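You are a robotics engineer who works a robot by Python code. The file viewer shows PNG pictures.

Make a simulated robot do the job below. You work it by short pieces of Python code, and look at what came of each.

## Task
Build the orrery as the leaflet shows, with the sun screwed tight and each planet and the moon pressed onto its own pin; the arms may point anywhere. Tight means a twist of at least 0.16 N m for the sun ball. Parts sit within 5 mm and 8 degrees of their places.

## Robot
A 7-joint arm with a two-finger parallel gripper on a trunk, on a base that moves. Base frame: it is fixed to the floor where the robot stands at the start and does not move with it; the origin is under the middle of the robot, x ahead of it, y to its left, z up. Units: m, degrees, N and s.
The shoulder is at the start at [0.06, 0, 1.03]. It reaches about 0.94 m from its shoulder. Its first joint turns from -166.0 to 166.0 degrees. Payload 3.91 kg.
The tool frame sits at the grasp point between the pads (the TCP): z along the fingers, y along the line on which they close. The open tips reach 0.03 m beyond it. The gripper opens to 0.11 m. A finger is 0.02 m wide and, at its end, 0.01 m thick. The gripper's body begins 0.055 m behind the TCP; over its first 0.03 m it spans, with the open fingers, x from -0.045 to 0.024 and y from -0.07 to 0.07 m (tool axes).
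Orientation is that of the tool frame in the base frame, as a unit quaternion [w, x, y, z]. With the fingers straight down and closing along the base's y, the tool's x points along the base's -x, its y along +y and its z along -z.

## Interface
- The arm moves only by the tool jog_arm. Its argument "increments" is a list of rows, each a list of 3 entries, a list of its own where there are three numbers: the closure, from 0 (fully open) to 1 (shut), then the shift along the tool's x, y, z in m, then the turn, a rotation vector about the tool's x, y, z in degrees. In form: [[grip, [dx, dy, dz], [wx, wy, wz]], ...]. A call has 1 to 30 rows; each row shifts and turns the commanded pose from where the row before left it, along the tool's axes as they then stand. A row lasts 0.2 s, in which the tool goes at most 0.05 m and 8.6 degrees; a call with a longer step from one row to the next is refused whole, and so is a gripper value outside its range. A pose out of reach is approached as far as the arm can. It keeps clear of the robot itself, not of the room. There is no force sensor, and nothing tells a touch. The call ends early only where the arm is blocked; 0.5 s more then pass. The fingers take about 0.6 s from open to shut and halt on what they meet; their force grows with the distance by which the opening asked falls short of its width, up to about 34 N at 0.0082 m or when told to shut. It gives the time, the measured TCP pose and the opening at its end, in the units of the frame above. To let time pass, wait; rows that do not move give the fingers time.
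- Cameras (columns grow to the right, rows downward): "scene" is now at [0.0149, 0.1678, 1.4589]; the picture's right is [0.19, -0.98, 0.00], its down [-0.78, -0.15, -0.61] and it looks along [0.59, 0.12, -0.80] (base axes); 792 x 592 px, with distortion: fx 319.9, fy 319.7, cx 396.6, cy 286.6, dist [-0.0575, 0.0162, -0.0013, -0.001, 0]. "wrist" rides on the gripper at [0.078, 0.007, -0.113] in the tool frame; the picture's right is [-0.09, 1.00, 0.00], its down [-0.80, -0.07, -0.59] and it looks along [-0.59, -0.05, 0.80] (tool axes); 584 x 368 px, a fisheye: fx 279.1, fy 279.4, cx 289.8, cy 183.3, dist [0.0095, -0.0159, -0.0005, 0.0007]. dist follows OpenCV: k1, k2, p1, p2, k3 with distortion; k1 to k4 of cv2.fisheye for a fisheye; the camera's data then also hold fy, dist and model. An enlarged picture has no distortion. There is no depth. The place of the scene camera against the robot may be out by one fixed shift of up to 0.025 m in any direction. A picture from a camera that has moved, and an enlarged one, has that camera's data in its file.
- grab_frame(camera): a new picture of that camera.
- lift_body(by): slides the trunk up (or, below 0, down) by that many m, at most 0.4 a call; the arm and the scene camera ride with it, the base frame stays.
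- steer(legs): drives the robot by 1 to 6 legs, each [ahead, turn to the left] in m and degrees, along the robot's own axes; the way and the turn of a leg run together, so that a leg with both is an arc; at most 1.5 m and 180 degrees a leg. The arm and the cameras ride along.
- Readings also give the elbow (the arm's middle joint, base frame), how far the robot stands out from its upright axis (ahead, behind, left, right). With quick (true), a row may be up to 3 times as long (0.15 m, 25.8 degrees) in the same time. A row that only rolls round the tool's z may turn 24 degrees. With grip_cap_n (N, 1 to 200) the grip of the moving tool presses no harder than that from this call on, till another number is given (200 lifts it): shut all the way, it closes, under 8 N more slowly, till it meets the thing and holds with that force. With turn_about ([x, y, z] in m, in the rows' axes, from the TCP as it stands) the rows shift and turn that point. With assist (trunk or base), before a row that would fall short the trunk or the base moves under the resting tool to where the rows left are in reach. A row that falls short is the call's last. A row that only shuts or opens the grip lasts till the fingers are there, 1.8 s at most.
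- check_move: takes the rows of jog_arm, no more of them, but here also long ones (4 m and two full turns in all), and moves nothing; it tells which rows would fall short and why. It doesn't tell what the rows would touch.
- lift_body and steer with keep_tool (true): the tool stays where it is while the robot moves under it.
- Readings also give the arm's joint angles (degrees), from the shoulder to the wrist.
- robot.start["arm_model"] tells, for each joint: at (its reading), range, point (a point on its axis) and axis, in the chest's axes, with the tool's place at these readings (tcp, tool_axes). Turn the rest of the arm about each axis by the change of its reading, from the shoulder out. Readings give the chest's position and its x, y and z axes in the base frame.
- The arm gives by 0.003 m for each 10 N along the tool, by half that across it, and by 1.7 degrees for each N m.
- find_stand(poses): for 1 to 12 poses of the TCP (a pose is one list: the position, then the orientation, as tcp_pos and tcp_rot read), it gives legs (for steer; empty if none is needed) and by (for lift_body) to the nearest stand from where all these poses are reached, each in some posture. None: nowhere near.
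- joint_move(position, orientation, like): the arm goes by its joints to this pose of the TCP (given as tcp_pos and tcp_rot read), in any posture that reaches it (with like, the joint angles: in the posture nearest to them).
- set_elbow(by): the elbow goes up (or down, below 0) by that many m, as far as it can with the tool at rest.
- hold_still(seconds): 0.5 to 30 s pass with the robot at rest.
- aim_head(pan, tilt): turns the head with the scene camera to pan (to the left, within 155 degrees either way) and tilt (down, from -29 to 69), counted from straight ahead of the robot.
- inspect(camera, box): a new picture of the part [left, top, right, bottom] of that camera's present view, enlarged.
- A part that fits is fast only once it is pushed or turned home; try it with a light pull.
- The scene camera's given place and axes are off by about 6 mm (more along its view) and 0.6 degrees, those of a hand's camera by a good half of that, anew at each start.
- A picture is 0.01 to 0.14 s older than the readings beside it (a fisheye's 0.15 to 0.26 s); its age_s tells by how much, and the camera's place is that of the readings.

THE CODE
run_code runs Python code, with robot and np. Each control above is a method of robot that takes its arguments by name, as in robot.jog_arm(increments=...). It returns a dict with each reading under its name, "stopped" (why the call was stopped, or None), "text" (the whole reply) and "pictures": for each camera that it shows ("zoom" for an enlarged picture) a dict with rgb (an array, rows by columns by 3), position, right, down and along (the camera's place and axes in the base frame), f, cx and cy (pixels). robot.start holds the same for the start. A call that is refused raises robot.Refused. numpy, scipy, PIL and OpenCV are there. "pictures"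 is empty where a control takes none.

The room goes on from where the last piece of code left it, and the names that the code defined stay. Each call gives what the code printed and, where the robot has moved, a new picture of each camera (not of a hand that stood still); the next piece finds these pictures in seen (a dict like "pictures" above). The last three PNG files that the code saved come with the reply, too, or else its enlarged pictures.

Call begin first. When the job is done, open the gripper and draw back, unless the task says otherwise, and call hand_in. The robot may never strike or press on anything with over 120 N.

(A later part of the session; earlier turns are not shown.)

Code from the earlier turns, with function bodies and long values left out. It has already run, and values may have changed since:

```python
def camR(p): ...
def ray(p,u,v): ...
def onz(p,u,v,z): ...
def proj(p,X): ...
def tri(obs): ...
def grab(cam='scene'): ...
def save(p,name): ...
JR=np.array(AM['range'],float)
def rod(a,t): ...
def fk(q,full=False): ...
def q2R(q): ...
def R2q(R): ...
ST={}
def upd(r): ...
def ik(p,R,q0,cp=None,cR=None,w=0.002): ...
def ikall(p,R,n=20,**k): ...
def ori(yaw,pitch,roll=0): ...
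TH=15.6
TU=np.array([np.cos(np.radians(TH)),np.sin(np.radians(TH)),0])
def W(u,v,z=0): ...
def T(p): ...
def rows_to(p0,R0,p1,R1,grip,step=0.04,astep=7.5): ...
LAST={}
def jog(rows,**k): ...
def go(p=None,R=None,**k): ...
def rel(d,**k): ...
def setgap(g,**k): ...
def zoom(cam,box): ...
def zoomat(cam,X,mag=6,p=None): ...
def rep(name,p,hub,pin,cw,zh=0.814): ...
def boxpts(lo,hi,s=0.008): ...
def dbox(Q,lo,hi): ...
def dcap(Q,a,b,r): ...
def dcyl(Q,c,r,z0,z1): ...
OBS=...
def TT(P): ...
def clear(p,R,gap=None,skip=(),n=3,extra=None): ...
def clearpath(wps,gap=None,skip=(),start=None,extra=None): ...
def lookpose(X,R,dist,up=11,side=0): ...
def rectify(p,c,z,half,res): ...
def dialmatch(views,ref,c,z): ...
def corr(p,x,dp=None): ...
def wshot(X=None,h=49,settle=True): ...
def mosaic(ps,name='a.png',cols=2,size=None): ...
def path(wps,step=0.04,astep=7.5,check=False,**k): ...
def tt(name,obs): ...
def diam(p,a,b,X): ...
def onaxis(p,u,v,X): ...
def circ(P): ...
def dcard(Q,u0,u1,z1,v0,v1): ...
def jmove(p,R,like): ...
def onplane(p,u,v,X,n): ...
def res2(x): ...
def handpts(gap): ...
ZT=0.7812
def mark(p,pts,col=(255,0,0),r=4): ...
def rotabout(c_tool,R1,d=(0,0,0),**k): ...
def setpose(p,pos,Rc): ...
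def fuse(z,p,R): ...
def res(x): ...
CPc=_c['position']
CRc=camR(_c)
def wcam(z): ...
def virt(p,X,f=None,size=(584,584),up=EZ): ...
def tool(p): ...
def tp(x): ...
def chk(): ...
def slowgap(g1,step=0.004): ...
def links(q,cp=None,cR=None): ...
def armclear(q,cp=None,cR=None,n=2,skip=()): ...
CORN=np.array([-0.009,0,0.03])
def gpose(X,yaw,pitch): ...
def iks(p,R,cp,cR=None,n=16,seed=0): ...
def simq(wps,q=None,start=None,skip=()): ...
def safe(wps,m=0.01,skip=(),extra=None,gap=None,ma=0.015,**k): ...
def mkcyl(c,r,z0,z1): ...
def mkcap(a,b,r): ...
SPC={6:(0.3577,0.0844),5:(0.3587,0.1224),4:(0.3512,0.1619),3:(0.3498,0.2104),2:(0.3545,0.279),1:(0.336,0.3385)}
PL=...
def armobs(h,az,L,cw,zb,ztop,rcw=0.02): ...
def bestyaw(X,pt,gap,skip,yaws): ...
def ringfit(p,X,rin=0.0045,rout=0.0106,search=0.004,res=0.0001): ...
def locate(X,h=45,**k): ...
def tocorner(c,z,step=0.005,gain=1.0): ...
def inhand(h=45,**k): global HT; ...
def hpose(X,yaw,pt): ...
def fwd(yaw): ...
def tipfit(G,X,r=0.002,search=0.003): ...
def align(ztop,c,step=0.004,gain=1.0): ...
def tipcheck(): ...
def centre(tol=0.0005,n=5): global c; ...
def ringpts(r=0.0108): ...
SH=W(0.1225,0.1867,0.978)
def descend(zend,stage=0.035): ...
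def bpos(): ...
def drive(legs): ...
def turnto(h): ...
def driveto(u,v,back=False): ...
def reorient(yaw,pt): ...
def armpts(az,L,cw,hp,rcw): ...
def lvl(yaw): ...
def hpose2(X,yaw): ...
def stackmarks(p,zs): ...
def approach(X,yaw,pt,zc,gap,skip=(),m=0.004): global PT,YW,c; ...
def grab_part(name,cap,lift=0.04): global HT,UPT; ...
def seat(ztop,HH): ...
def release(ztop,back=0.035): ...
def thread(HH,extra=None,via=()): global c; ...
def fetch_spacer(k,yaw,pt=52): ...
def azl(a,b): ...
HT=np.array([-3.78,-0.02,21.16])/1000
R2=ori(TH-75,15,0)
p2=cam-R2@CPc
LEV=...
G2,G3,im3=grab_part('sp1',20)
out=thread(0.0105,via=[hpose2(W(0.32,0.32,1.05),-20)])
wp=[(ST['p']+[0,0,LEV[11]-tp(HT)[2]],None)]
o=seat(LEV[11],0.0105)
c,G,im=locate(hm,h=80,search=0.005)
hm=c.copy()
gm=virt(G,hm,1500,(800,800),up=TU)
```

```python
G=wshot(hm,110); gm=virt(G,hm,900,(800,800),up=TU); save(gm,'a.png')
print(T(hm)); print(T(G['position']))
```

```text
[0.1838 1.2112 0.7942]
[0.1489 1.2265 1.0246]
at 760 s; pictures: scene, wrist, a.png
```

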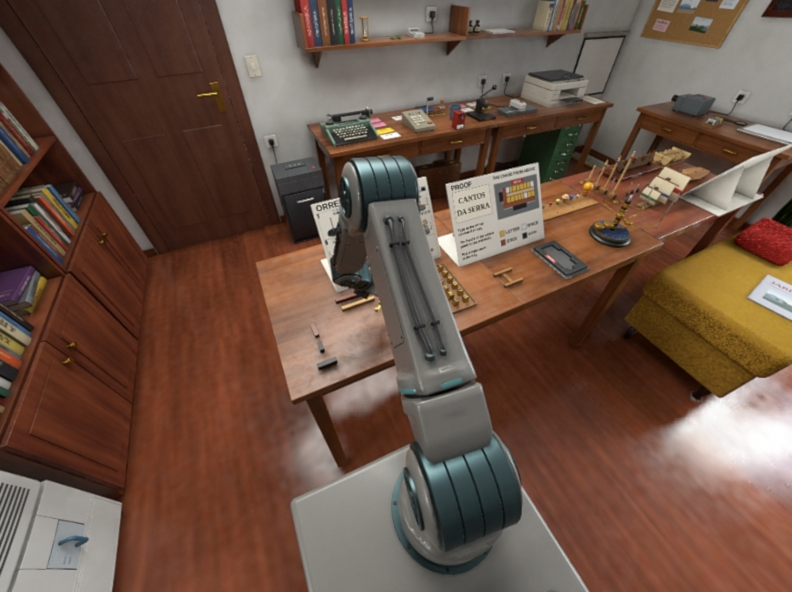

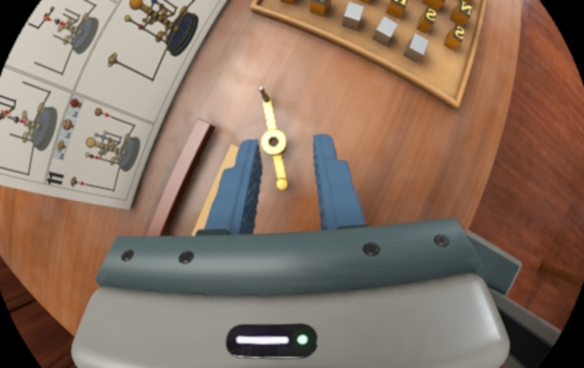

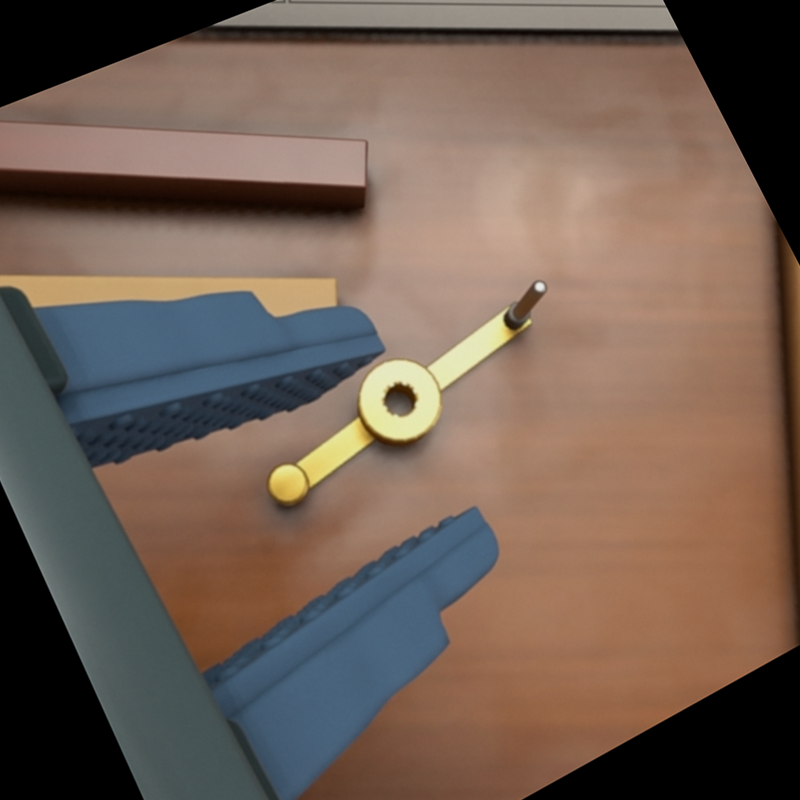

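```python
for z in (0.006,0.012,0.018):
    print(z,T(onz(gm,336,278,ZT+z)),T(onz(gm,10,276,ZT+z)),T(onz(gm,367,141,ZT+z)),T(onz(gm,366,187,ZT+z)))
print(T(onz(gm,365,208,ZT)),T(onz(gm,288,484,ZT+0.008)),T(onz(gm,518,320,ZT+0.003)))
OBS['sticks']=lambda Q:np.minimum(dbox(Q,[0.203,1.227,0.78],[0.219,1.36,ZT+0.015]),dbox(Q,[0.238,1.218,0.78],[0.258,1.36,ZT+0.016]))
OBS['aMerc']=armobs(T(hm),-52,0.041,0.036,ZT,ZT+0.04,0.006)
bestyaw(np.r_[hm[:2],0.7847],55,0.03,('table','aMerc'),[-70,-80,-90,-100,-110])
bestyaw(np.r_[hm[:2],0.7847],55,0.03,('table',),[-70,-80,-90,-100,-110])
```

```text
0.006 [0.218  1.228  0.7872] [0.2169 1.3143 0.7872] [0.2576 1.2198 0.7872] [0.2441 1.22   0.7872]
0.012 [0.2163 1.228  0.7932] [0.2152 1.312  0.7932] [0.2549 1.22   0.7932] [0.2417 1.2202 0.7932]
0.018 [0.2145 1.228  0.7992] [0.2135 1.3098 0.7992] [0.2521 1.2202 0.7992] [0.2393 1.2204 0.7992]
[0.2403 1.2201 0.7812] [0.1621 1.2399 0.7892] [0.2079 1.1777 0.7842]
-70 [(0.0002, 'fing', 'sticks'), (0.0375, 'body', 'sticks')]
-80 [(0.0021, 'fing', 'sticks'), (0.0365, 'body', 'sticks')]
-90 [(0.0053, 'fing', 'sticks'), (0.0365, 'body', 'sticks')]
-100 [(0.0081, 'fing', 'sticks'), (0.0277, 'body', 'orreryback')]
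-110 [(0.0102, 'fing', 'sticks'), (0.0119, 'body', 'orreryback')]
-70 [(0.0002, 'fing', 'sticks'), (0.004, 'fing', 'aMerc')]
-80 [(0.0021, 'fing', 'sticks'), (0.004, 'fing', 'aMerc')]
-90 [(0.004, 'fing', 'aMerc'), (0.0053, 'fing', 'sticks')]
-100 [(0.004, 'fing', 'aMerc'), (0.0081, 'fing', 'sticks')]
-110 [(0.0038, 'fing', 'aMerc'), (0.0102, 'fing', 'sticks')]
at 760 s; pictures: none, as the robot has not moved
```

```python
safe([gpose(np.r_[hm[:2],0.86],-100,55),gpose(np.r_[hm[:2],0.815],-100,55)],m=0.008,step=0.02,astep=5)
G,im=approach(hm,-100,55,0.7847,0.03,skip=('aMerc','table'))
G=wshot(c,90); mosaic([virt(G,c,1100,(600,600),up=TU),im],size=(600,600))
```

```text
clear [(0.0108, 'fing', 'aMerc'), (0.0257, 'fing', 'sticks')] (0.038, 'fore', 'orreryback')
at [0.1848 1.2215 0.845 ] err mm [-0.8  0.4  0.3] deg 0.12 q [  7.5  70.4  10.7  69.4 -54.4  60.  -47.2] gap 0.0295
   arm [(0.04, 'fore', 'orreryback')]
found [0.184  1.2111 0.7942] r mm [ 4.07 10.33] d mm [ 0.2 -0.   0. ]
found [0.184  1.2112 0.7942] r mm [ 4.05 10.33] d mm [-0.  0.  0.]
final clearance [(0.0081, 'fing', 'sticks'), (0.0275, 'body', 'orreryback')]
at [0.1869 1.2213 0.827 ] err mm [1.  0.8 0.8] deg 0.11 q [  7.2  72.8  10.3  67.5 -54.6  59.2 -46.9] gap 0.0295
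found [0.1836 1.2114 0.7942] r mm [ 4.22 10.58] d mm [-0.4  0.1  0. ]
at [0.1857 1.2209 0.8131] err mm [-0.6 -0.1 -1.8] deg 0.13 q [  7.   74.4  10.   66.4 -54.8  58.7 -46.6] gap 0.0295
found [0.1833 1.2116 0.7942] r mm [ 4.19 10.54] d mm [-0.4  0.1  0. ]
corner [0.1839 1.2113 0.7841] in tool [-3.3  0.6 21.6]
at 768 s; pictures: scene, wrist, a.png
```

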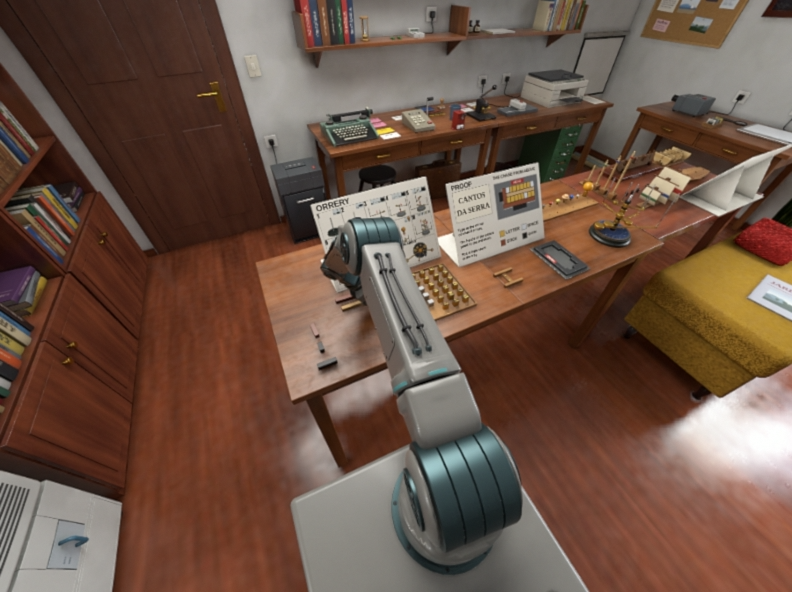

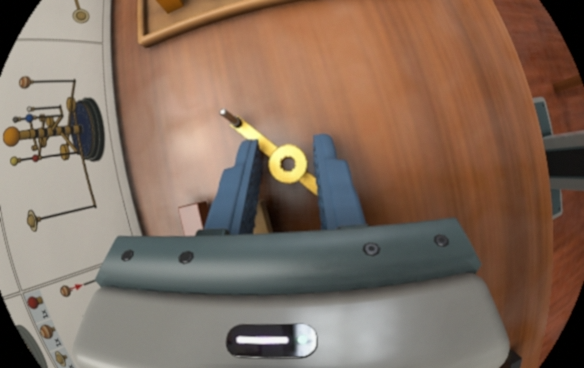

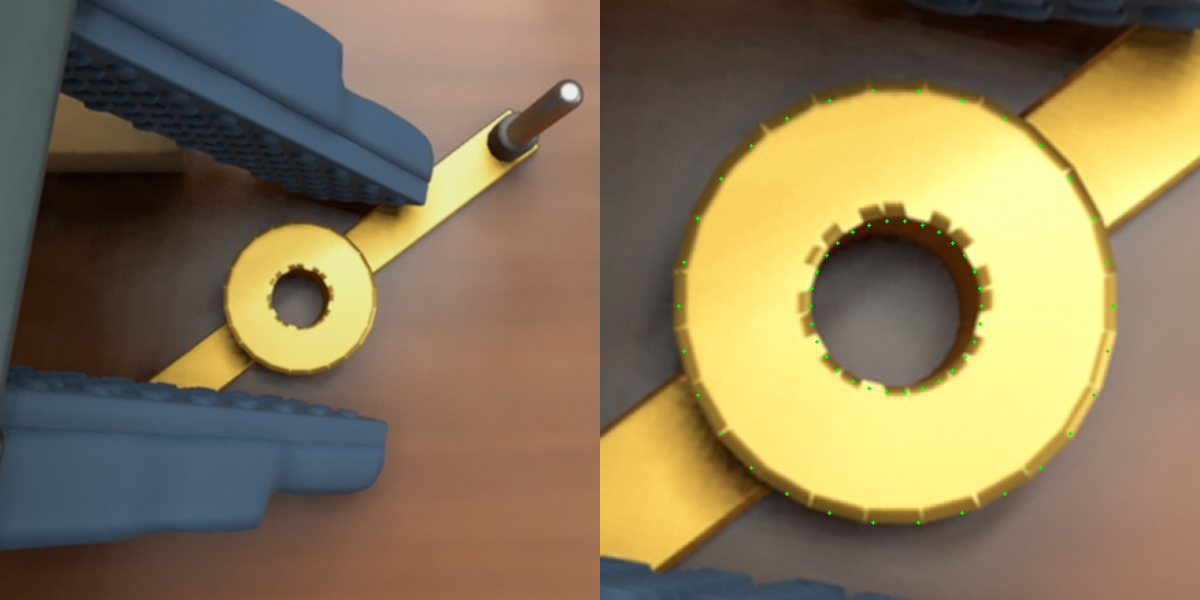

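```python
G2,G3,im3=grab_part('aMerc',200,0.03)
HELD=armpts(-54,0.042,0.036,0.04,0.006)
G=wshot(tp(HT),100); mosaic([virt(G,tp(HT),1000,(600,600),up=TU),im3],size=(600,600))
```

```text
gap 0.021
in hand [-3.32  0.   21.58] r [ 4.07 10.21] gap 0.021
at [0.1853 1.2202 0.8437] err mm [-0.3 -0.9  0.5] deg 0.28 q [  8.1  70.8  11.6  68.9 -55.4  60.3 -47. ] gap 0.021
in hand [-3.34  0.04 21.57] r [ 4.11 10.22] gap 0.021
at 772 s; pictures: scene, wrist, a.png
```

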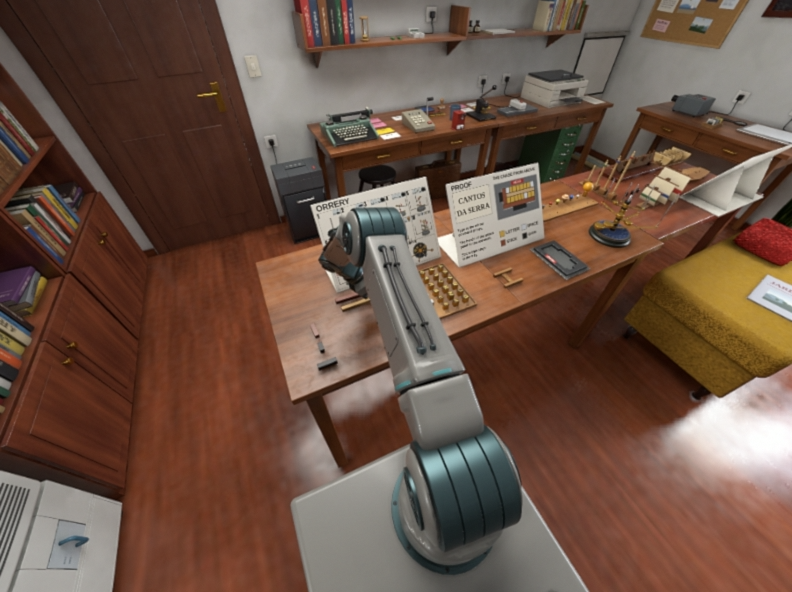

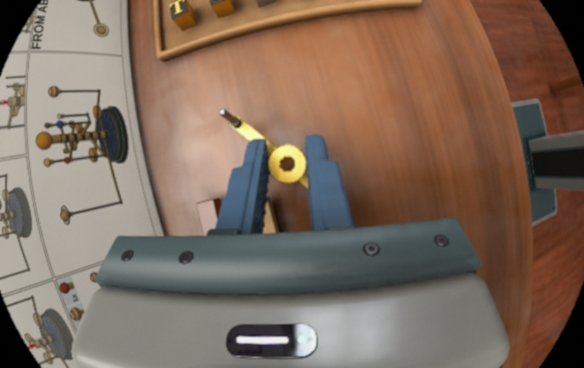

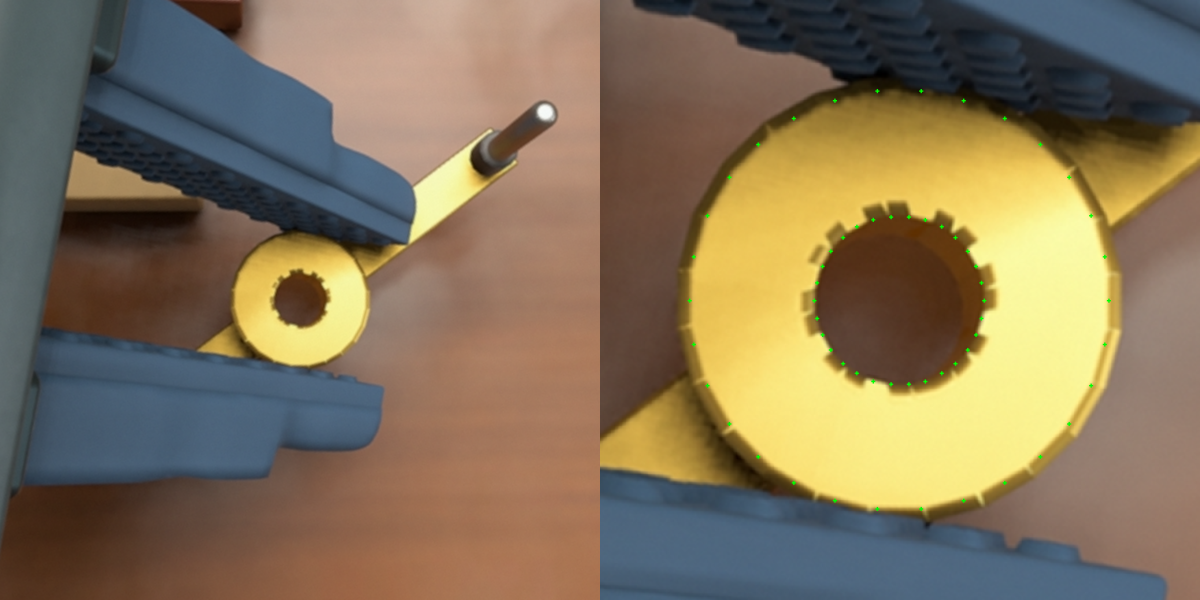

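```python
b,h=bpos()
safe([hpose2(tp(HT)+[0,0,0.1]-TU*0.02,-90),hpose2(W(b[0]+0.47,b[1]-0.08,1.17),-60)],extra=HELD,m=0.008,step=0.035,astep=6)
driveto(-0.51,0.37); turnto(0); drive([[-0.42-bpos()[0][0],0]])
G,im=inhand(search=0.002); print(T(tp(HT)),ST['q'],ST['cp'])
```

```text
clear [(0.0321, 'body', 'orreryback'), (0.0349, 'held', 'sticks')] (0.045, 'fore', 'orreryback')
at [-0.0164  1.2896  1.1887] err mm [ 0.   3.  -0.9] deg 0.33 q [ 17.    1.5  23.2 125.5 -45.9  47.8 -84.2] gap 0.021
   arm [(0.423, 'fore', 'orreryback')]
base (array([-0.4823,  1.3583]), np.float64(-91.0982073003133))
base (array([-0.5017,  0.3681]), np.float64(-91.16353057186697))
base (array([-0.5003,  0.3705]), np.float64(0.5405732086439059))
base (array([-0.4229,  0.3714]), np.float64(0.47525383463607795))
in hand [-3.34  0.04 21.57] r [ 4.11 10.81] gap 0.021
[0.0491 0.3007 1.1711] [ 17.    1.5  23.1 125.4 -45.8  47.6 -84.2] [0.1246 0.0321 1.1588]
at 790 s; pictures: scene, wrist, 1755_zoom.png
```

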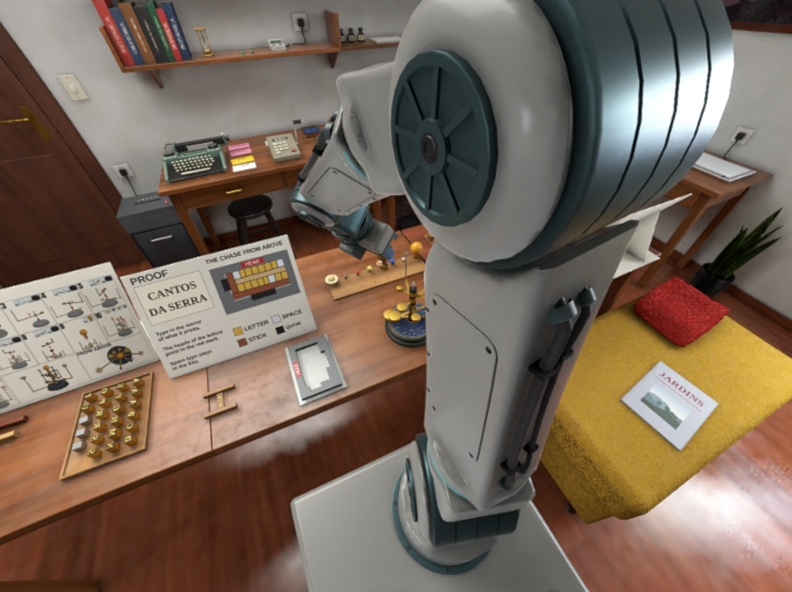

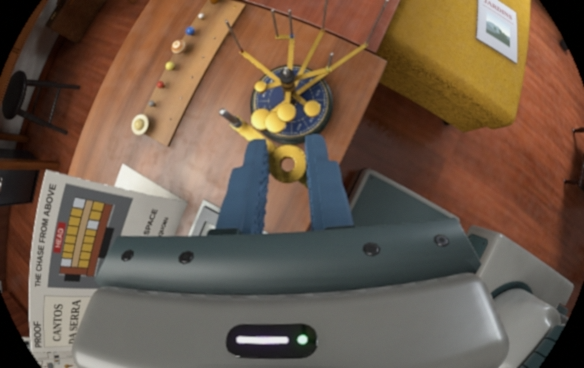

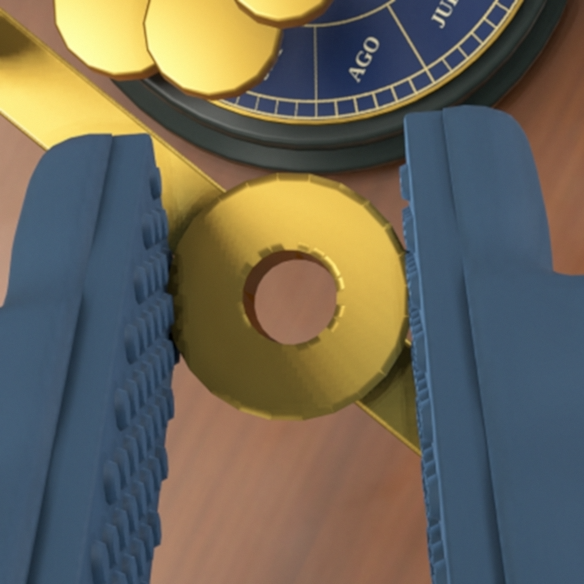

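```python
YS=-45
gs=thread(0.0145,extra=HELD)
mosaic(gs,size=(500,500))
```

```text
clear [(0.0115, 'held', 'shaft'), (0.022, 'fing', 'shaft')] (0.199, 'fore', 'aVenus')
at [0.1019 0.207  1.021 ] err mm [ 0.5 -0.5 -0.1] deg 0.42 q [  20.3   26.     8.9  127.6 -101.3   22.   -51.8] gap 0.021
   arm [(0.198, 'fore', 'aVenus')]
tip [0.1221 0.1869 0.978 ] [0.002 0.002] [-0.4123  0.1083  0.    ] tilt [-0.2131 -0.0558]
at [0.1166 0.1927 1.0162] err mm [ 1.6 -0.2  1. ] deg 0.16 q [  21.    28.2    8.   124.7 -101.    21.   -53.6] gap 0.021
by reading [-0.4702  0.4193]
at [0.1151 0.1939 1.0042] err mm [-1.4  0.4 -0.1] deg 0.16 q [  21.5   29.9    8.7  124.8 -105.5   21.9  -49. ] gap 0.021
tip [0.1225 0.1871 0.978 ] r [2.02 2.02] tip-hole mm [ 0.06 -0.19 -6.14]
tip [0.1225 0.1871 0.978 ] r [2.02 2.02] tip-hole mm [ 0.02 -0.22 -6.19]
at 797 s; pictures: scene, wrist, a.png
```

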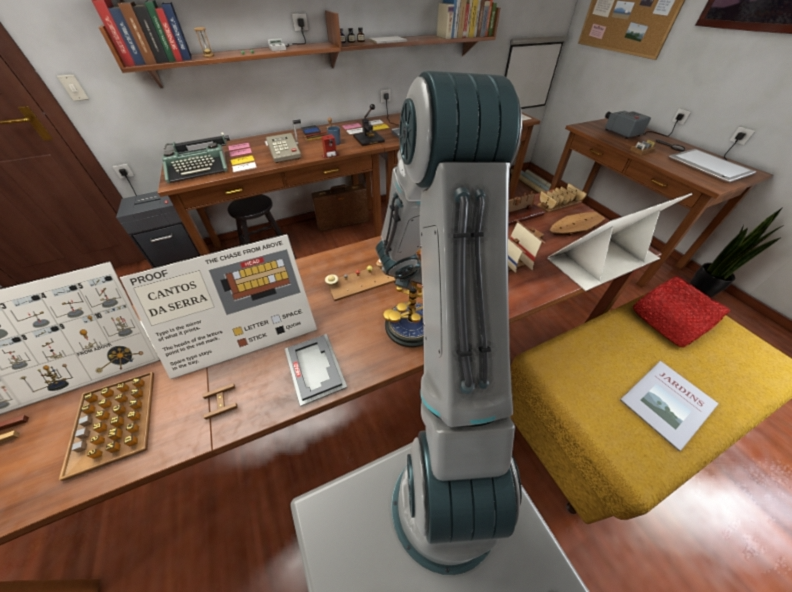

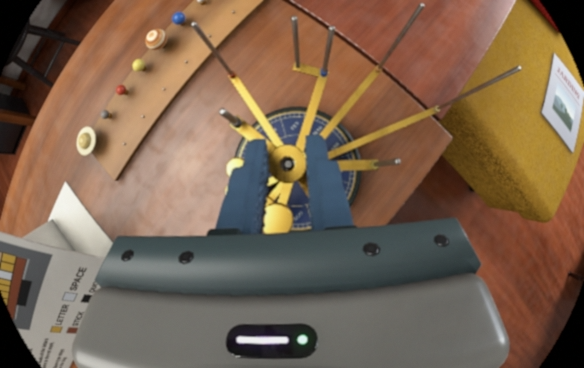

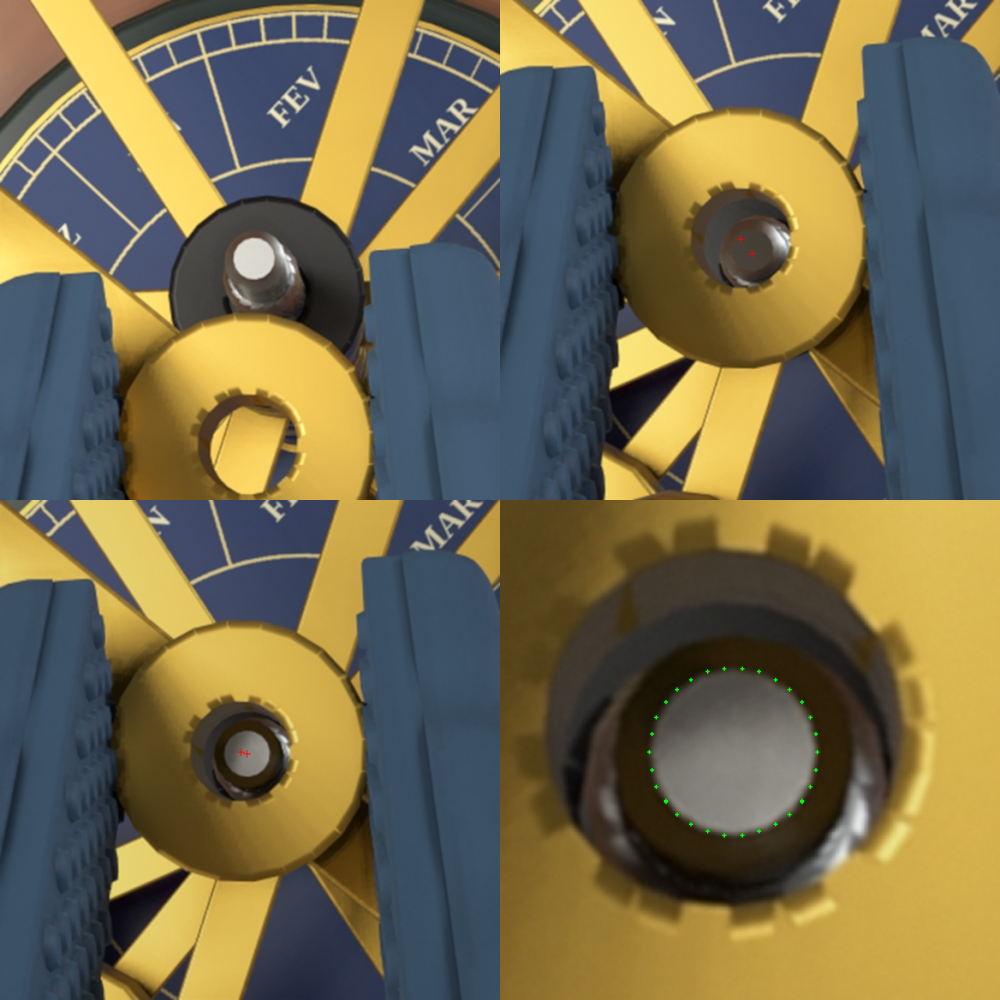

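```python
gs=seat(LEV[12],0.0145)
G,im=inhand(search=0.002); print(T(tp(HT)))
mosaic(gs+[im],size=(500,500))
```

```text
at [0.115  0.193  0.9891] err mm [ 0.4 -0.9 -0.2] deg 0.19 q [  22.3   31.9    9.7  125.  -110.7   23.3  -43.9] gap 0.021
after shoulder: shift in hand mm [0.4  0.05 0.  ] hole [0.1222 0.1862 0.97  ]
at [0.1159 0.1941 0.9841] err mm [ 0.5  1.1 -1.2] deg 0.11 q [  22.4   32.7    9.8  124.9 -111.4   23.7  -43.2] gap 0.021
   hole [0.1225 0.1871 0.9654] off [-0.1  0.3] [(0.158, 'fore', 'aVenus')]
in hand [-3.28  0.01 21.62] r [ 4.07 10.81] gap 0.021
[0.1225 0.187  0.9654]
at 800 s; pictures: scene, wrist, a.png
```

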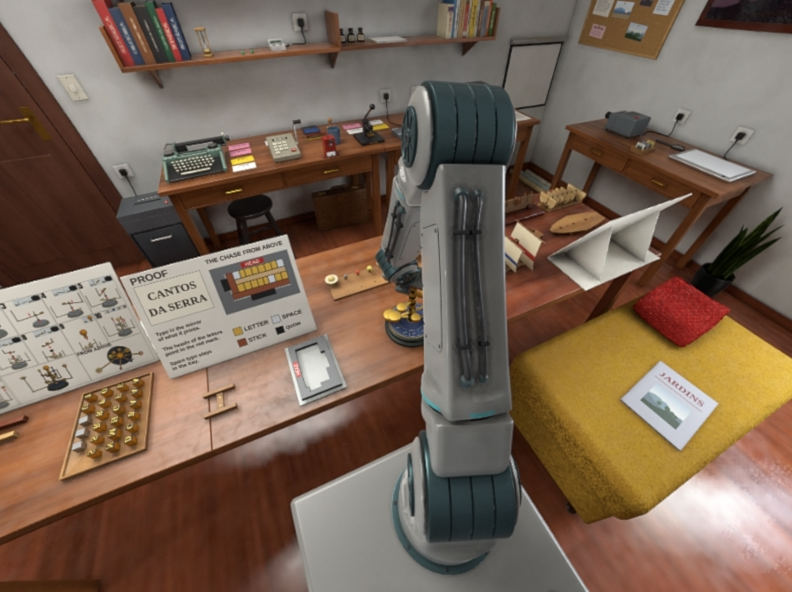

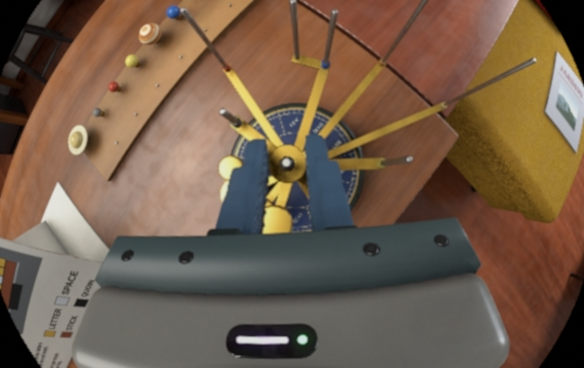

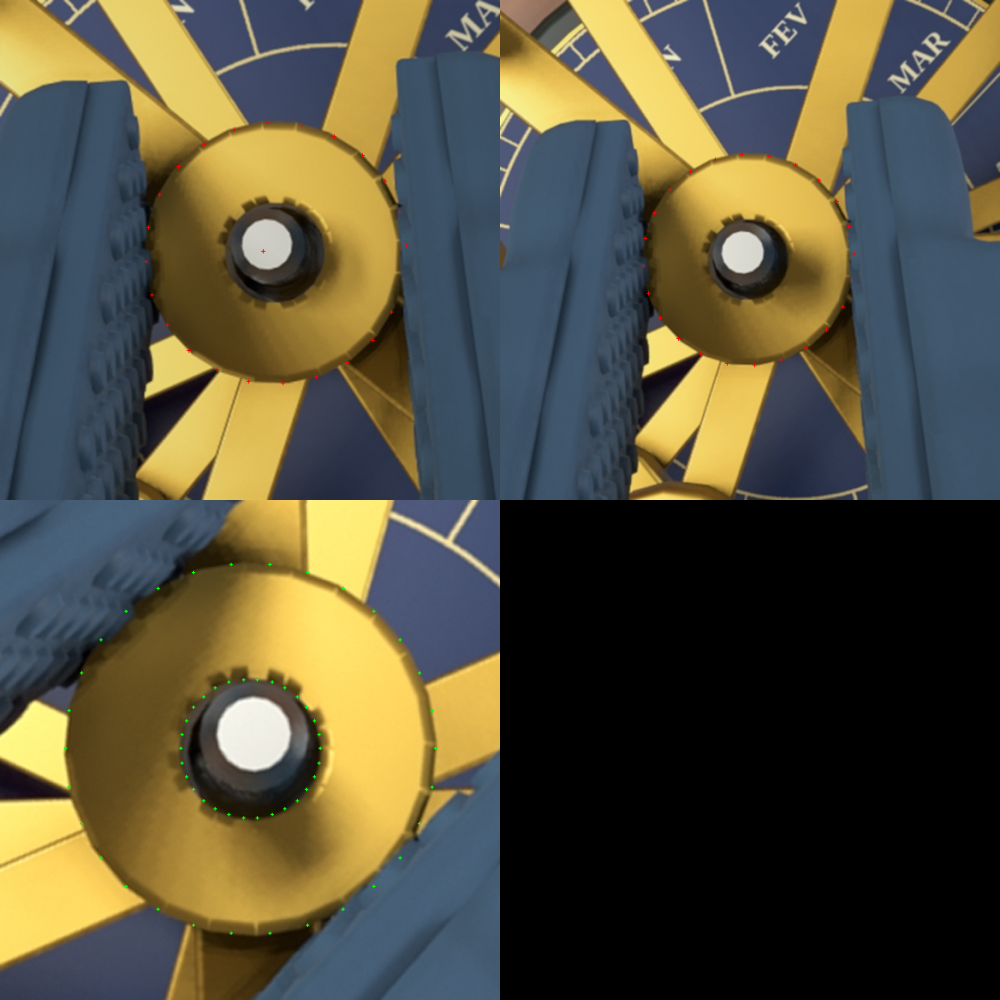

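```python
g=release(LEV[12])
save(g,'a.png')
OBS['aMerc']=armobs(T(SH),1,0.042,0.036,LEV[11],0.99,0.006)
OBS['stack']=mkcyl(T(SH)[:2],0.011,0.8,LEV[12])
```

```text
gap 0.0295
at [0.0902 0.2188 1.0197] err mm [-0.2 -1.2  0.4] deg 0.16 q [  19.7   25.     9.8  130.2 -103.4   23.2  -48.2] gap 0.0295
at [0.069  0.2407 1.0185] err mm [-0.2  0.7 -1.2] deg 0.00 q [  18.5   22.9   11.4  134.6 -105.4   25.2  -43.3] gap 0.0295
at 805 s; pictures: scene, wrist, a.png
```

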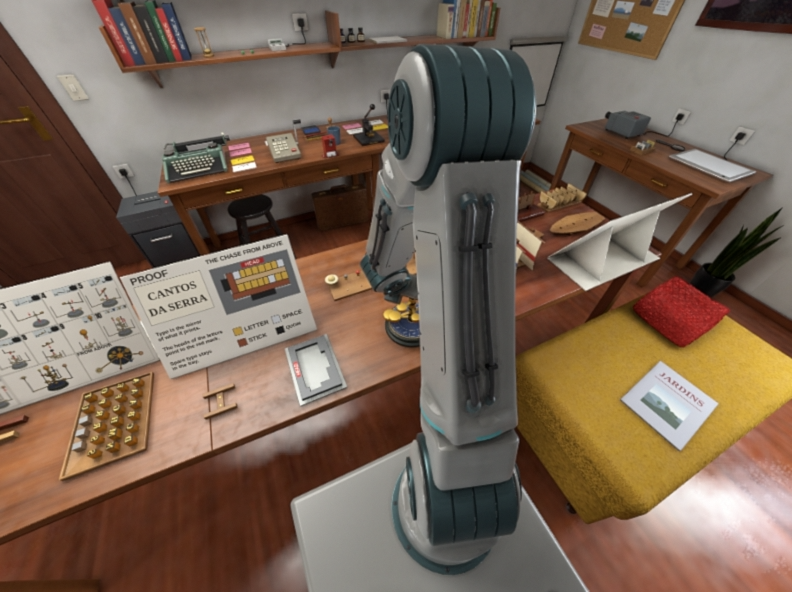

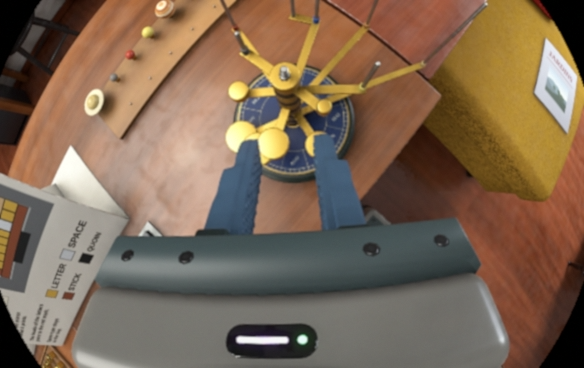

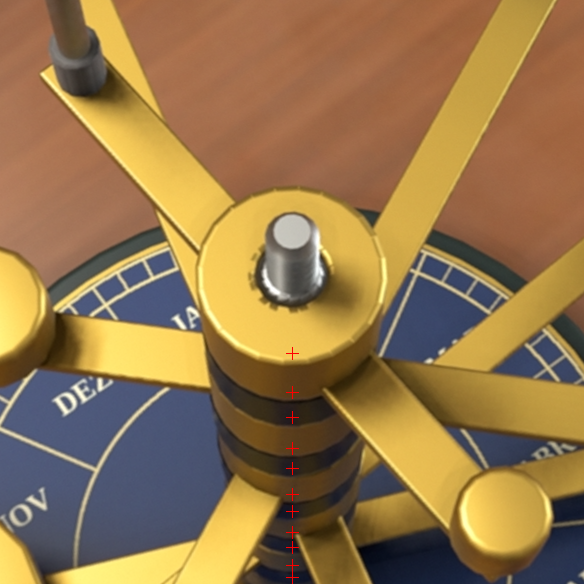

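```python
r=safe([(ST['p']+[0,0,0.12],None)],m=0.008)
print(r['text'])
print(PL)
```

```text
clear [(0.0528, 'fing', 'aMerc'), (0.0599, 'fing', 'shaft')] (0.236, 'fore', 'aMerc')
at [0.0694 0.2401 1.1404] err mm [ 0.6 -0.6  2. ] deg 0.16 q [ 21.9   6.6  14.1 129.3 -57.4  26.3 -94.1] gap 0.0295
   arm [(0.321, 'fore', 'aVenus')]
time_s: 805.6
tcp_pos: [0.6343, 0.0373, 1.1404]
tcp_rot: [0.075, 0.923, -0.242, 0.291]
finger_gap: 0.0295
joint angles: [21.9, 6.6, 14.1, 129.3, -57.4, 26.3, -94.1]
elbow: [0.2633, 0.047, 1.5312]
joints allow a turn about the tool's z of: [270.0, -80.0]
trunk travel left (down, up): [-0.604, 0.006]
robot x, y, heading: [0.1278, 0.0323, 16.2]
stands out: [0.526, 0.254, 0.258, 0.258]
chest position: [0.125, 0.0321, 1.1588]
chest axes: [[0.9609, 0.2769, -0.0003], [-0.2769, 0.9609, 0.0001], [0.0003, 0.0, 1.0]]
head pan, tilt: [-25.0, 45.0]
{'moon': (0.3985, 0.084, 0.802, 0.006), 'earth': (0.398, 0.1292, 0.8081, 0.0098), 'jup': (0.398, 0.1741, 0.8141, 0.016), 'venus': (0.3977, 0.219, 0.8079, 0.0096), 'mars': (0.3977, 0.2638, 0.804, 0.0078), 'merc': (0.3977, 0.309, 0.803, 0.007), 'sat': (0.3977, 0.354, 0.812, 0.025), 'sun': (0.3975, 0.033, 0.8396, 0.0222)}
at 806 s; pictures: scene, wrist
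```

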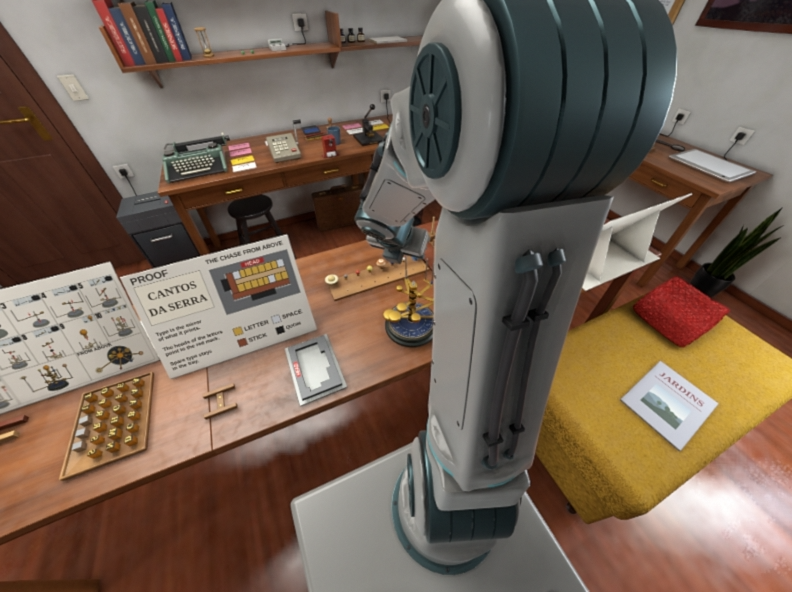

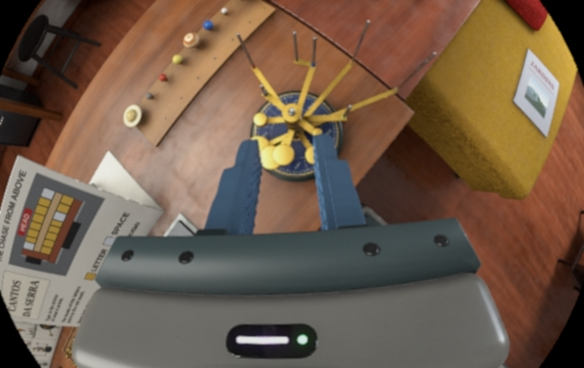

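```python
Rv=ori(TH,90,180)
for bu,bv in [(-0.31,0.371),(-0.33,0.371),(-0.33,0.28),(-0.36,0.25)]:
    cp=W(bu,bv,1.1588); print(bu,bv)
    for nm,X in [('sun',W(0.3975,0.033,0.857)),('sunup',W(0.3975,0.033,0.95)),('moon',W(0.3985,0.084,0.825)),('shaft',W(0.1225,0.1867,1.03)),('shaftup',W(0.1225,0.1867,1.10)),('satpin',W(0.044,0.018,1.02))]:
        q,e,a=ik(X,Rv,np.array([0,30,0,90,0,60,0.]),cp=cp); print('  ',nm,q.round(0),round(e,4),round(a,1),armclear(q,cp,n=1))
print(JR)
```

```text
-0.31 0.371
   sun [ 28.  92.   0.  12.  -0.  76. -28.] 0.0022 0.3 [(0.027, 'fore', 'abacus')]
   sunup [ 28.  79.   0.  23.  -0.  78. -28.] 0.0 0.0 [(0.108, 'fore', 'abacus')]
   moon [ 24.  84.   0.  33.  -0.  62. -24.] 0.0 0.0 [(0.052, 'fore', 'abacus')]
   shaft [ 26.  22.  -2. 122.   1.  36. -27.] 0.0 0.0 [(0.19, 'fore', 'aMerc')]
   shaftup [ 25.  15.  -2. 118.   1.  47. -27.] 0.0 0.0 [(0.259, 'fore', 'aMerc')]
   satpin [ 48.  28.  -3. 113.   2.  38. -52.] 0.0 0.0 [(0.18, 'fore', 'aSat')]
-0.33 0.371
   sun [ 27.  92.  -6.  12.   6.  75. -28.] 0.0143 1.8 [(0.033, 'fore', 'abacus')]
   sunup [ 27.  85.  -7.  12.   7.  82. -28.] 0.0099 1.3 [(0.107, 'elbow', 'aVenus')]
   moon [ 24.  94.   0.  12.  -0.  73. -23.] 0.0036 0.5 [(0.031, 'fore', 'aMars')]
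   shaft [ 25.  24.  -1. 118.   1.  38. -26.] 0.0 0.0 [(0.19, 'fore', 'aMerc')]
   shaftup [ 25.  17.  -1. 115.   0.  48. -26.] 0.0 0.0 [(0.259, 'fore', 'aMerc')]
   satpin [ 47.  30.  -3. 111.   2.  40. -50.] 0.0 0.0 [(0.18, 'fore', 'aSat')]
-0.33 0.28
   sun [ 21.  81.   0.  35.  -0.  64. -20.] 0.0 0.0 [(0.026, 'fore', 'abacus')]
   sunup [ 21.  71.   0.  40.  -0.  69. -20.] 0.0 0.0 [(0.108, 'fore', 'abacus')]
   moon [ 17.  80.   0.  42.  -0.  58. -16.] 0.0 0.0 [(0.052, 'fore', 'abacus')]
   shaft [ 14.  21.  -0. 124.   0.  35. -14.] 0.0 0.0 [(0.19, 'fore', 'aMerc')]
   shaftup [ 14.  13.  -0. 120.  -0.  46. -13.] 0.0 0.0 [(0.259, 'fore', 'aMerc')]
   satpin [ 38.  23.  -3. 123.   2.  34. -42.] 0.0 0.0 [(0.18, 'fore', 'aSat')]
-0.36 0.25
   sun [ 18.  92.   1.  12.  -1.  76. -17.] 0.0022 0.3 [(0.026, 'fore', 'abacus')]
   sunup [ 18.  79.   0.  23.  -0.  78. -17.] 0.0 0.0 [(0.108, 'fore', 'abacus')]
   moon [ 14.  88.   0.  24.  -0.  67. -13.] 0.0 0.0 [(0.052, 'fore', 'abacus')]
   shaft [  9.  24.  -0. 119.   0.  37.  -9.] 0.0 0.0 [(0.19, 'fore', 'aMerc')]
   shaftup [  9.  16.  -0. 116.  -0.  48.  -9.] 0.0 0.0 [(0.259, 'fore', 'aMerc')]
   satpin [ 33.  23.  -2. 122.   2.  34. -36.] 0.0 0.0 [(0.18, 'fore', 'aSat')]
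[[-164.  164.]
 [ -84.  118.]
 [-147.  147.]
 [   2.  147.]
 [-164.  164.]
 [-115.  115.]
 [-172.  172.]]
at 806 s; pictures: none, as the robot has not moved
```

```python
robot.aim_head(pan=-70,tilt=62); s=grab('scene'); 
pts=[W(u,v,0) for u in np.arange(-0.9,0.21,0.1) for v in (0.0,-0.1,-0.2)]
s2=mark(s,np.array(pts),col=(0,255,0),r=3); s2=mark(s2,np.array([W(u,0,0) for u in np.arange(-0.9,0.21,0.1)]),col=(0,255,255),r=5); save(s2,'a.png')
```

```text
at 807 s; pictures: scene, wrist, a.png
```

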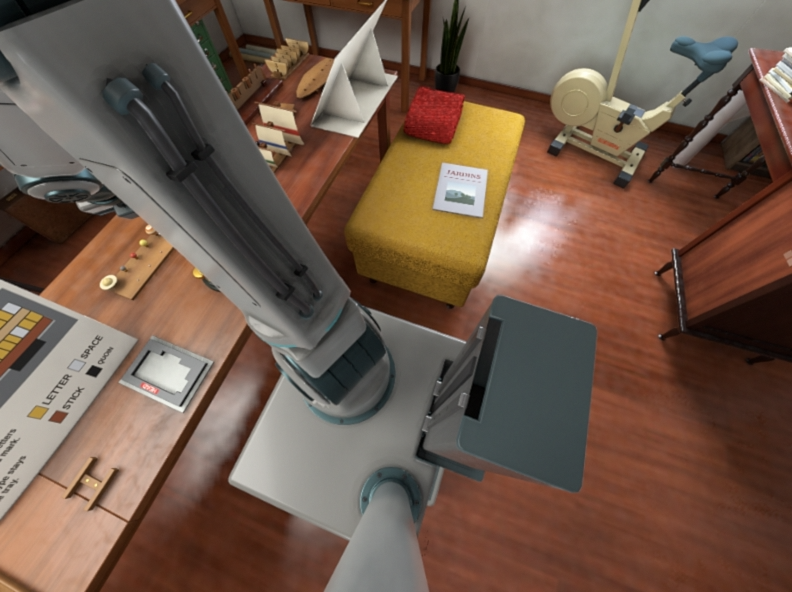

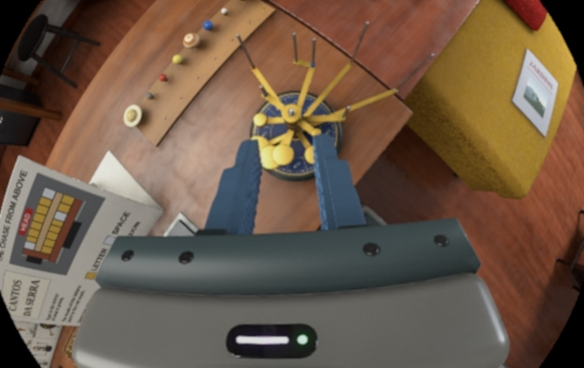

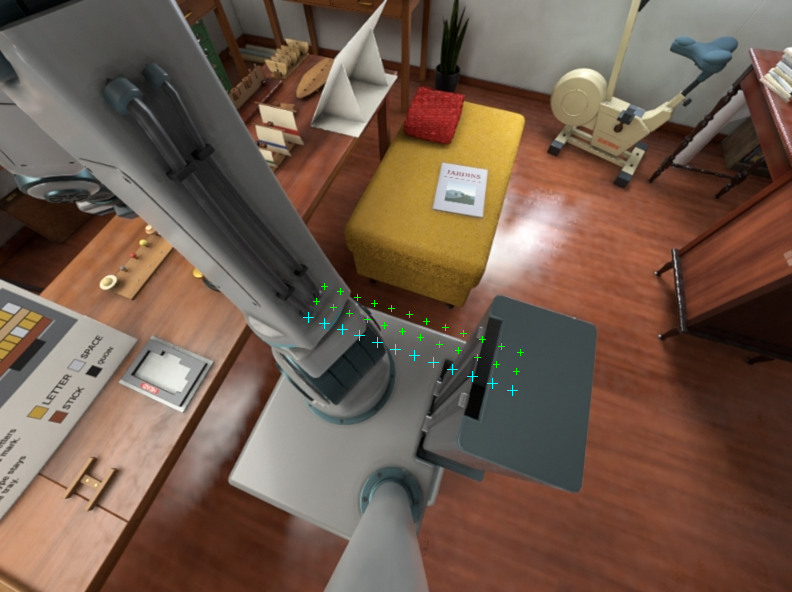

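```python
robot.aim_head(pan=-15,tilt=45)
drive([[-0.13,0]])
safe([(ST['p']+[0,0,0.06],None)])
jmove(W(-0.10,0.37,1.20),Rv,[0,10,0,100,0,70,0])
driveto(-0.435,0.27); turnto(0); drive([[-0.32-bpos()[0][0],0]])
print(T(ST['p']))
```

```text
base (array([-0.5531,  0.3708]), np.float64(0.4697481440707918))
clear [(0.2006, 'fing', 'aVenus'), (0.2077, 'fing', 'aMerc')] (0.383, 'fore', 'aVenus')
at [-0.0615  0.2382  1.2002] err mm [ 0.2 -0.4  0.1] deg 0.17 q [  23.9    0.9   15.5  124.1  -40.7   32.4 -112.4] gap 0.0295
   arm [(0.418, 'fore', 'aVenus')]
jm at [-0.0998  0.3702  1.2013] [  4.4   4.2   4.  113.6  -0.3  62.1   0.3] elbow [-0.4276  0.3682  1.5367]
base (array([-0.5525,  0.3703]), np.float64(-40.396749838042325))
base (array([-0.434,  0.271]), np.float64(-40.314714668910966))
base (array([-0.4349,  0.2704]), np.float64(-0.41171403143096086))
base (array([-0.3205,  0.2691]), np.float64(-0.4463928249282958))
[0.1322 0.2629 1.1992]
at 822 s; pictures: scene, wrist
```

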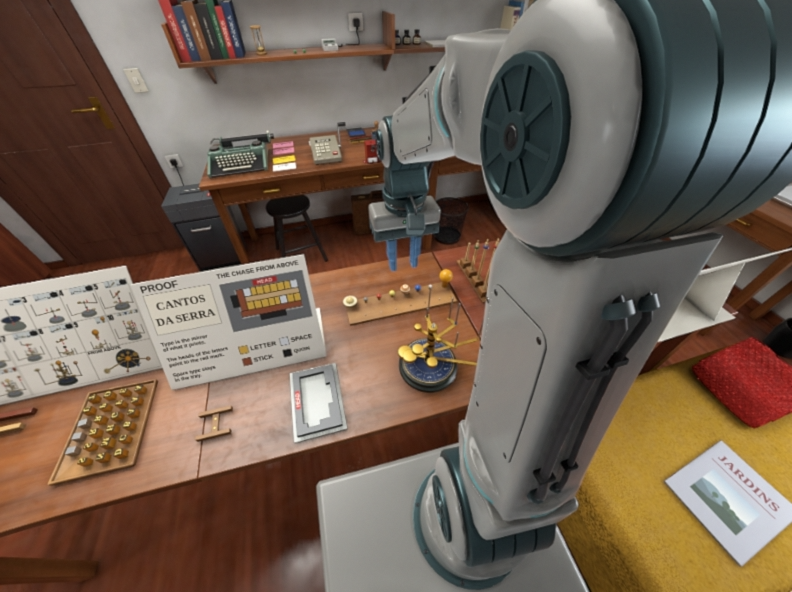

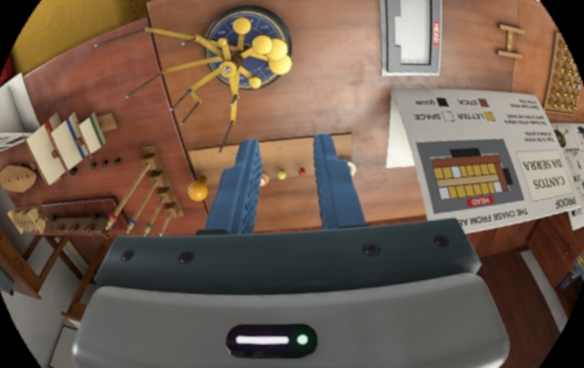

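```python
setgap(0.06,grip_cap_n=200)
def vori(a): 
    "upright tool, turned by a degrees clockwise (seen from above) from camera-toward-robot"
    return Rv@rod([0,0,1],np.radians(a))
for a in (-90,-45,0,45,90):
    print(a,T(vori(a)[:,0]+W(0,0,0)).round(2),clear(W(0.3975,0.033,0.857),vori(a),0.06,skip=('sun',),n=3))
safe([(W(0.30,0.12,1.12),vori(0)),(W(0.385,0.07,1.0),vori(0))],step=0.035)
S0=W(0.3975,0.033,0.8396)
G=wshot(S0,120); save(virt(G,S0,900,(800,800)),'a.png')
```

```text
gap 0.06
-90 [-0. -1.  0.] [(-0.04, 'cam', 'abacus'), (0.003, 'wrist', 'abacus'), (0.029, 'body', 'abacus')]
-45 [-0.71 -0.71 -0.  ] [(-0.0333, 'cam', 'abacus'), (-0.0135, 'body', 'abacus'), (0.003, 'wrist', 'abacus')]
0 [-1. -0. -0.] [(-0.017, 'body', 'abacus'), (0.003, 'wrist', 'abacus'), (0.0085, 'fing', 'abacus')]
45 [-0.71  0.71 -0.  ] [(-0.0283, 'body', 'abacus'), (0.003, 'wrist', 'abacus'), (0.0145, 'fing', 'abacus')]
90 [-0.  1. -0.] [(0.003, 'wrist', 'abacus'), (0.008, 'body', 'abacus'), (0.0365, 'fing', 'board')]
clear [(0.0455, 'fing', 'abacus'), (0.0585, 'body', 'abacus')] (0.168, 'fore', 'abacus')
at [0.3851 0.0704 1.    ] err mm [0.  0.4 0. ] deg 0.14 q [ 16.7  58.6  -0.2  57.4   0.3  64.1 -17.4] gap 0.06
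   arm [(0.167, 'fore', 'abacus')]
at 826 s; pictures: scene, wrist, a.png
```

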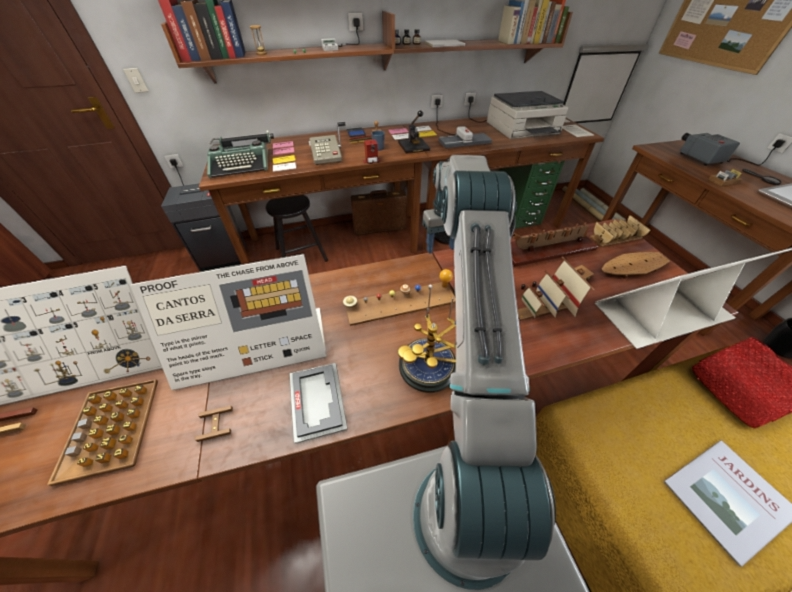

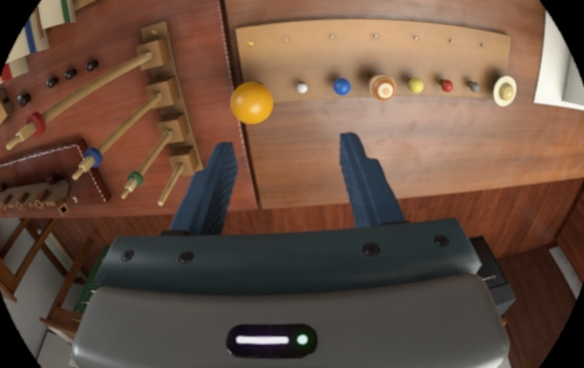

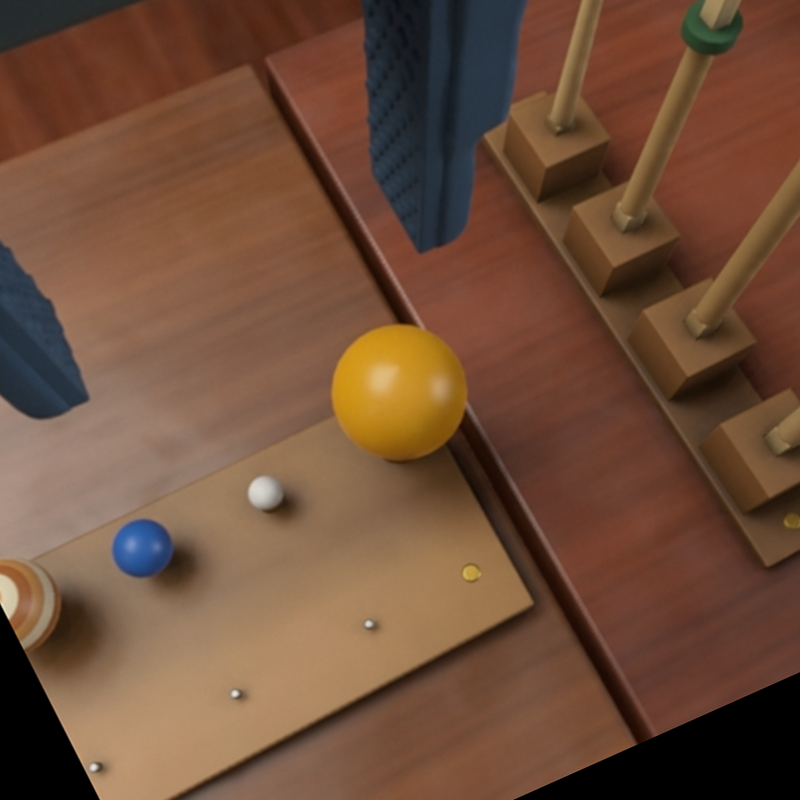

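```python
A0=W(0.38,-0.10,0.90)
Ga=wshot(A0,130); ga=virt(Ga,A0,600,(800,800))
safe([(W(0.36,0.16,1.04),vori(0))])
Gb=wshot(A0,110); gb=virt(Gb,A0,800,(800,800))
mosaic([ga,gb])
```

```text
clear [(0.0574, 'fing', 'abacus'), (0.0678, 'body', 'abacus')] (0.18, 'fore', 'abacus')
at [0.3589 0.1596 1.0409] err mm [-0.9 -0.7  0.9] deg 0.26 q [  9.4  47.8  -0.3  71.8   0.1  60.5 -10.2] gap 0.06
   arm [(0.229, 'fore', 'aMars')]
at 828 s; pictures: scene, wrist, a.png
```

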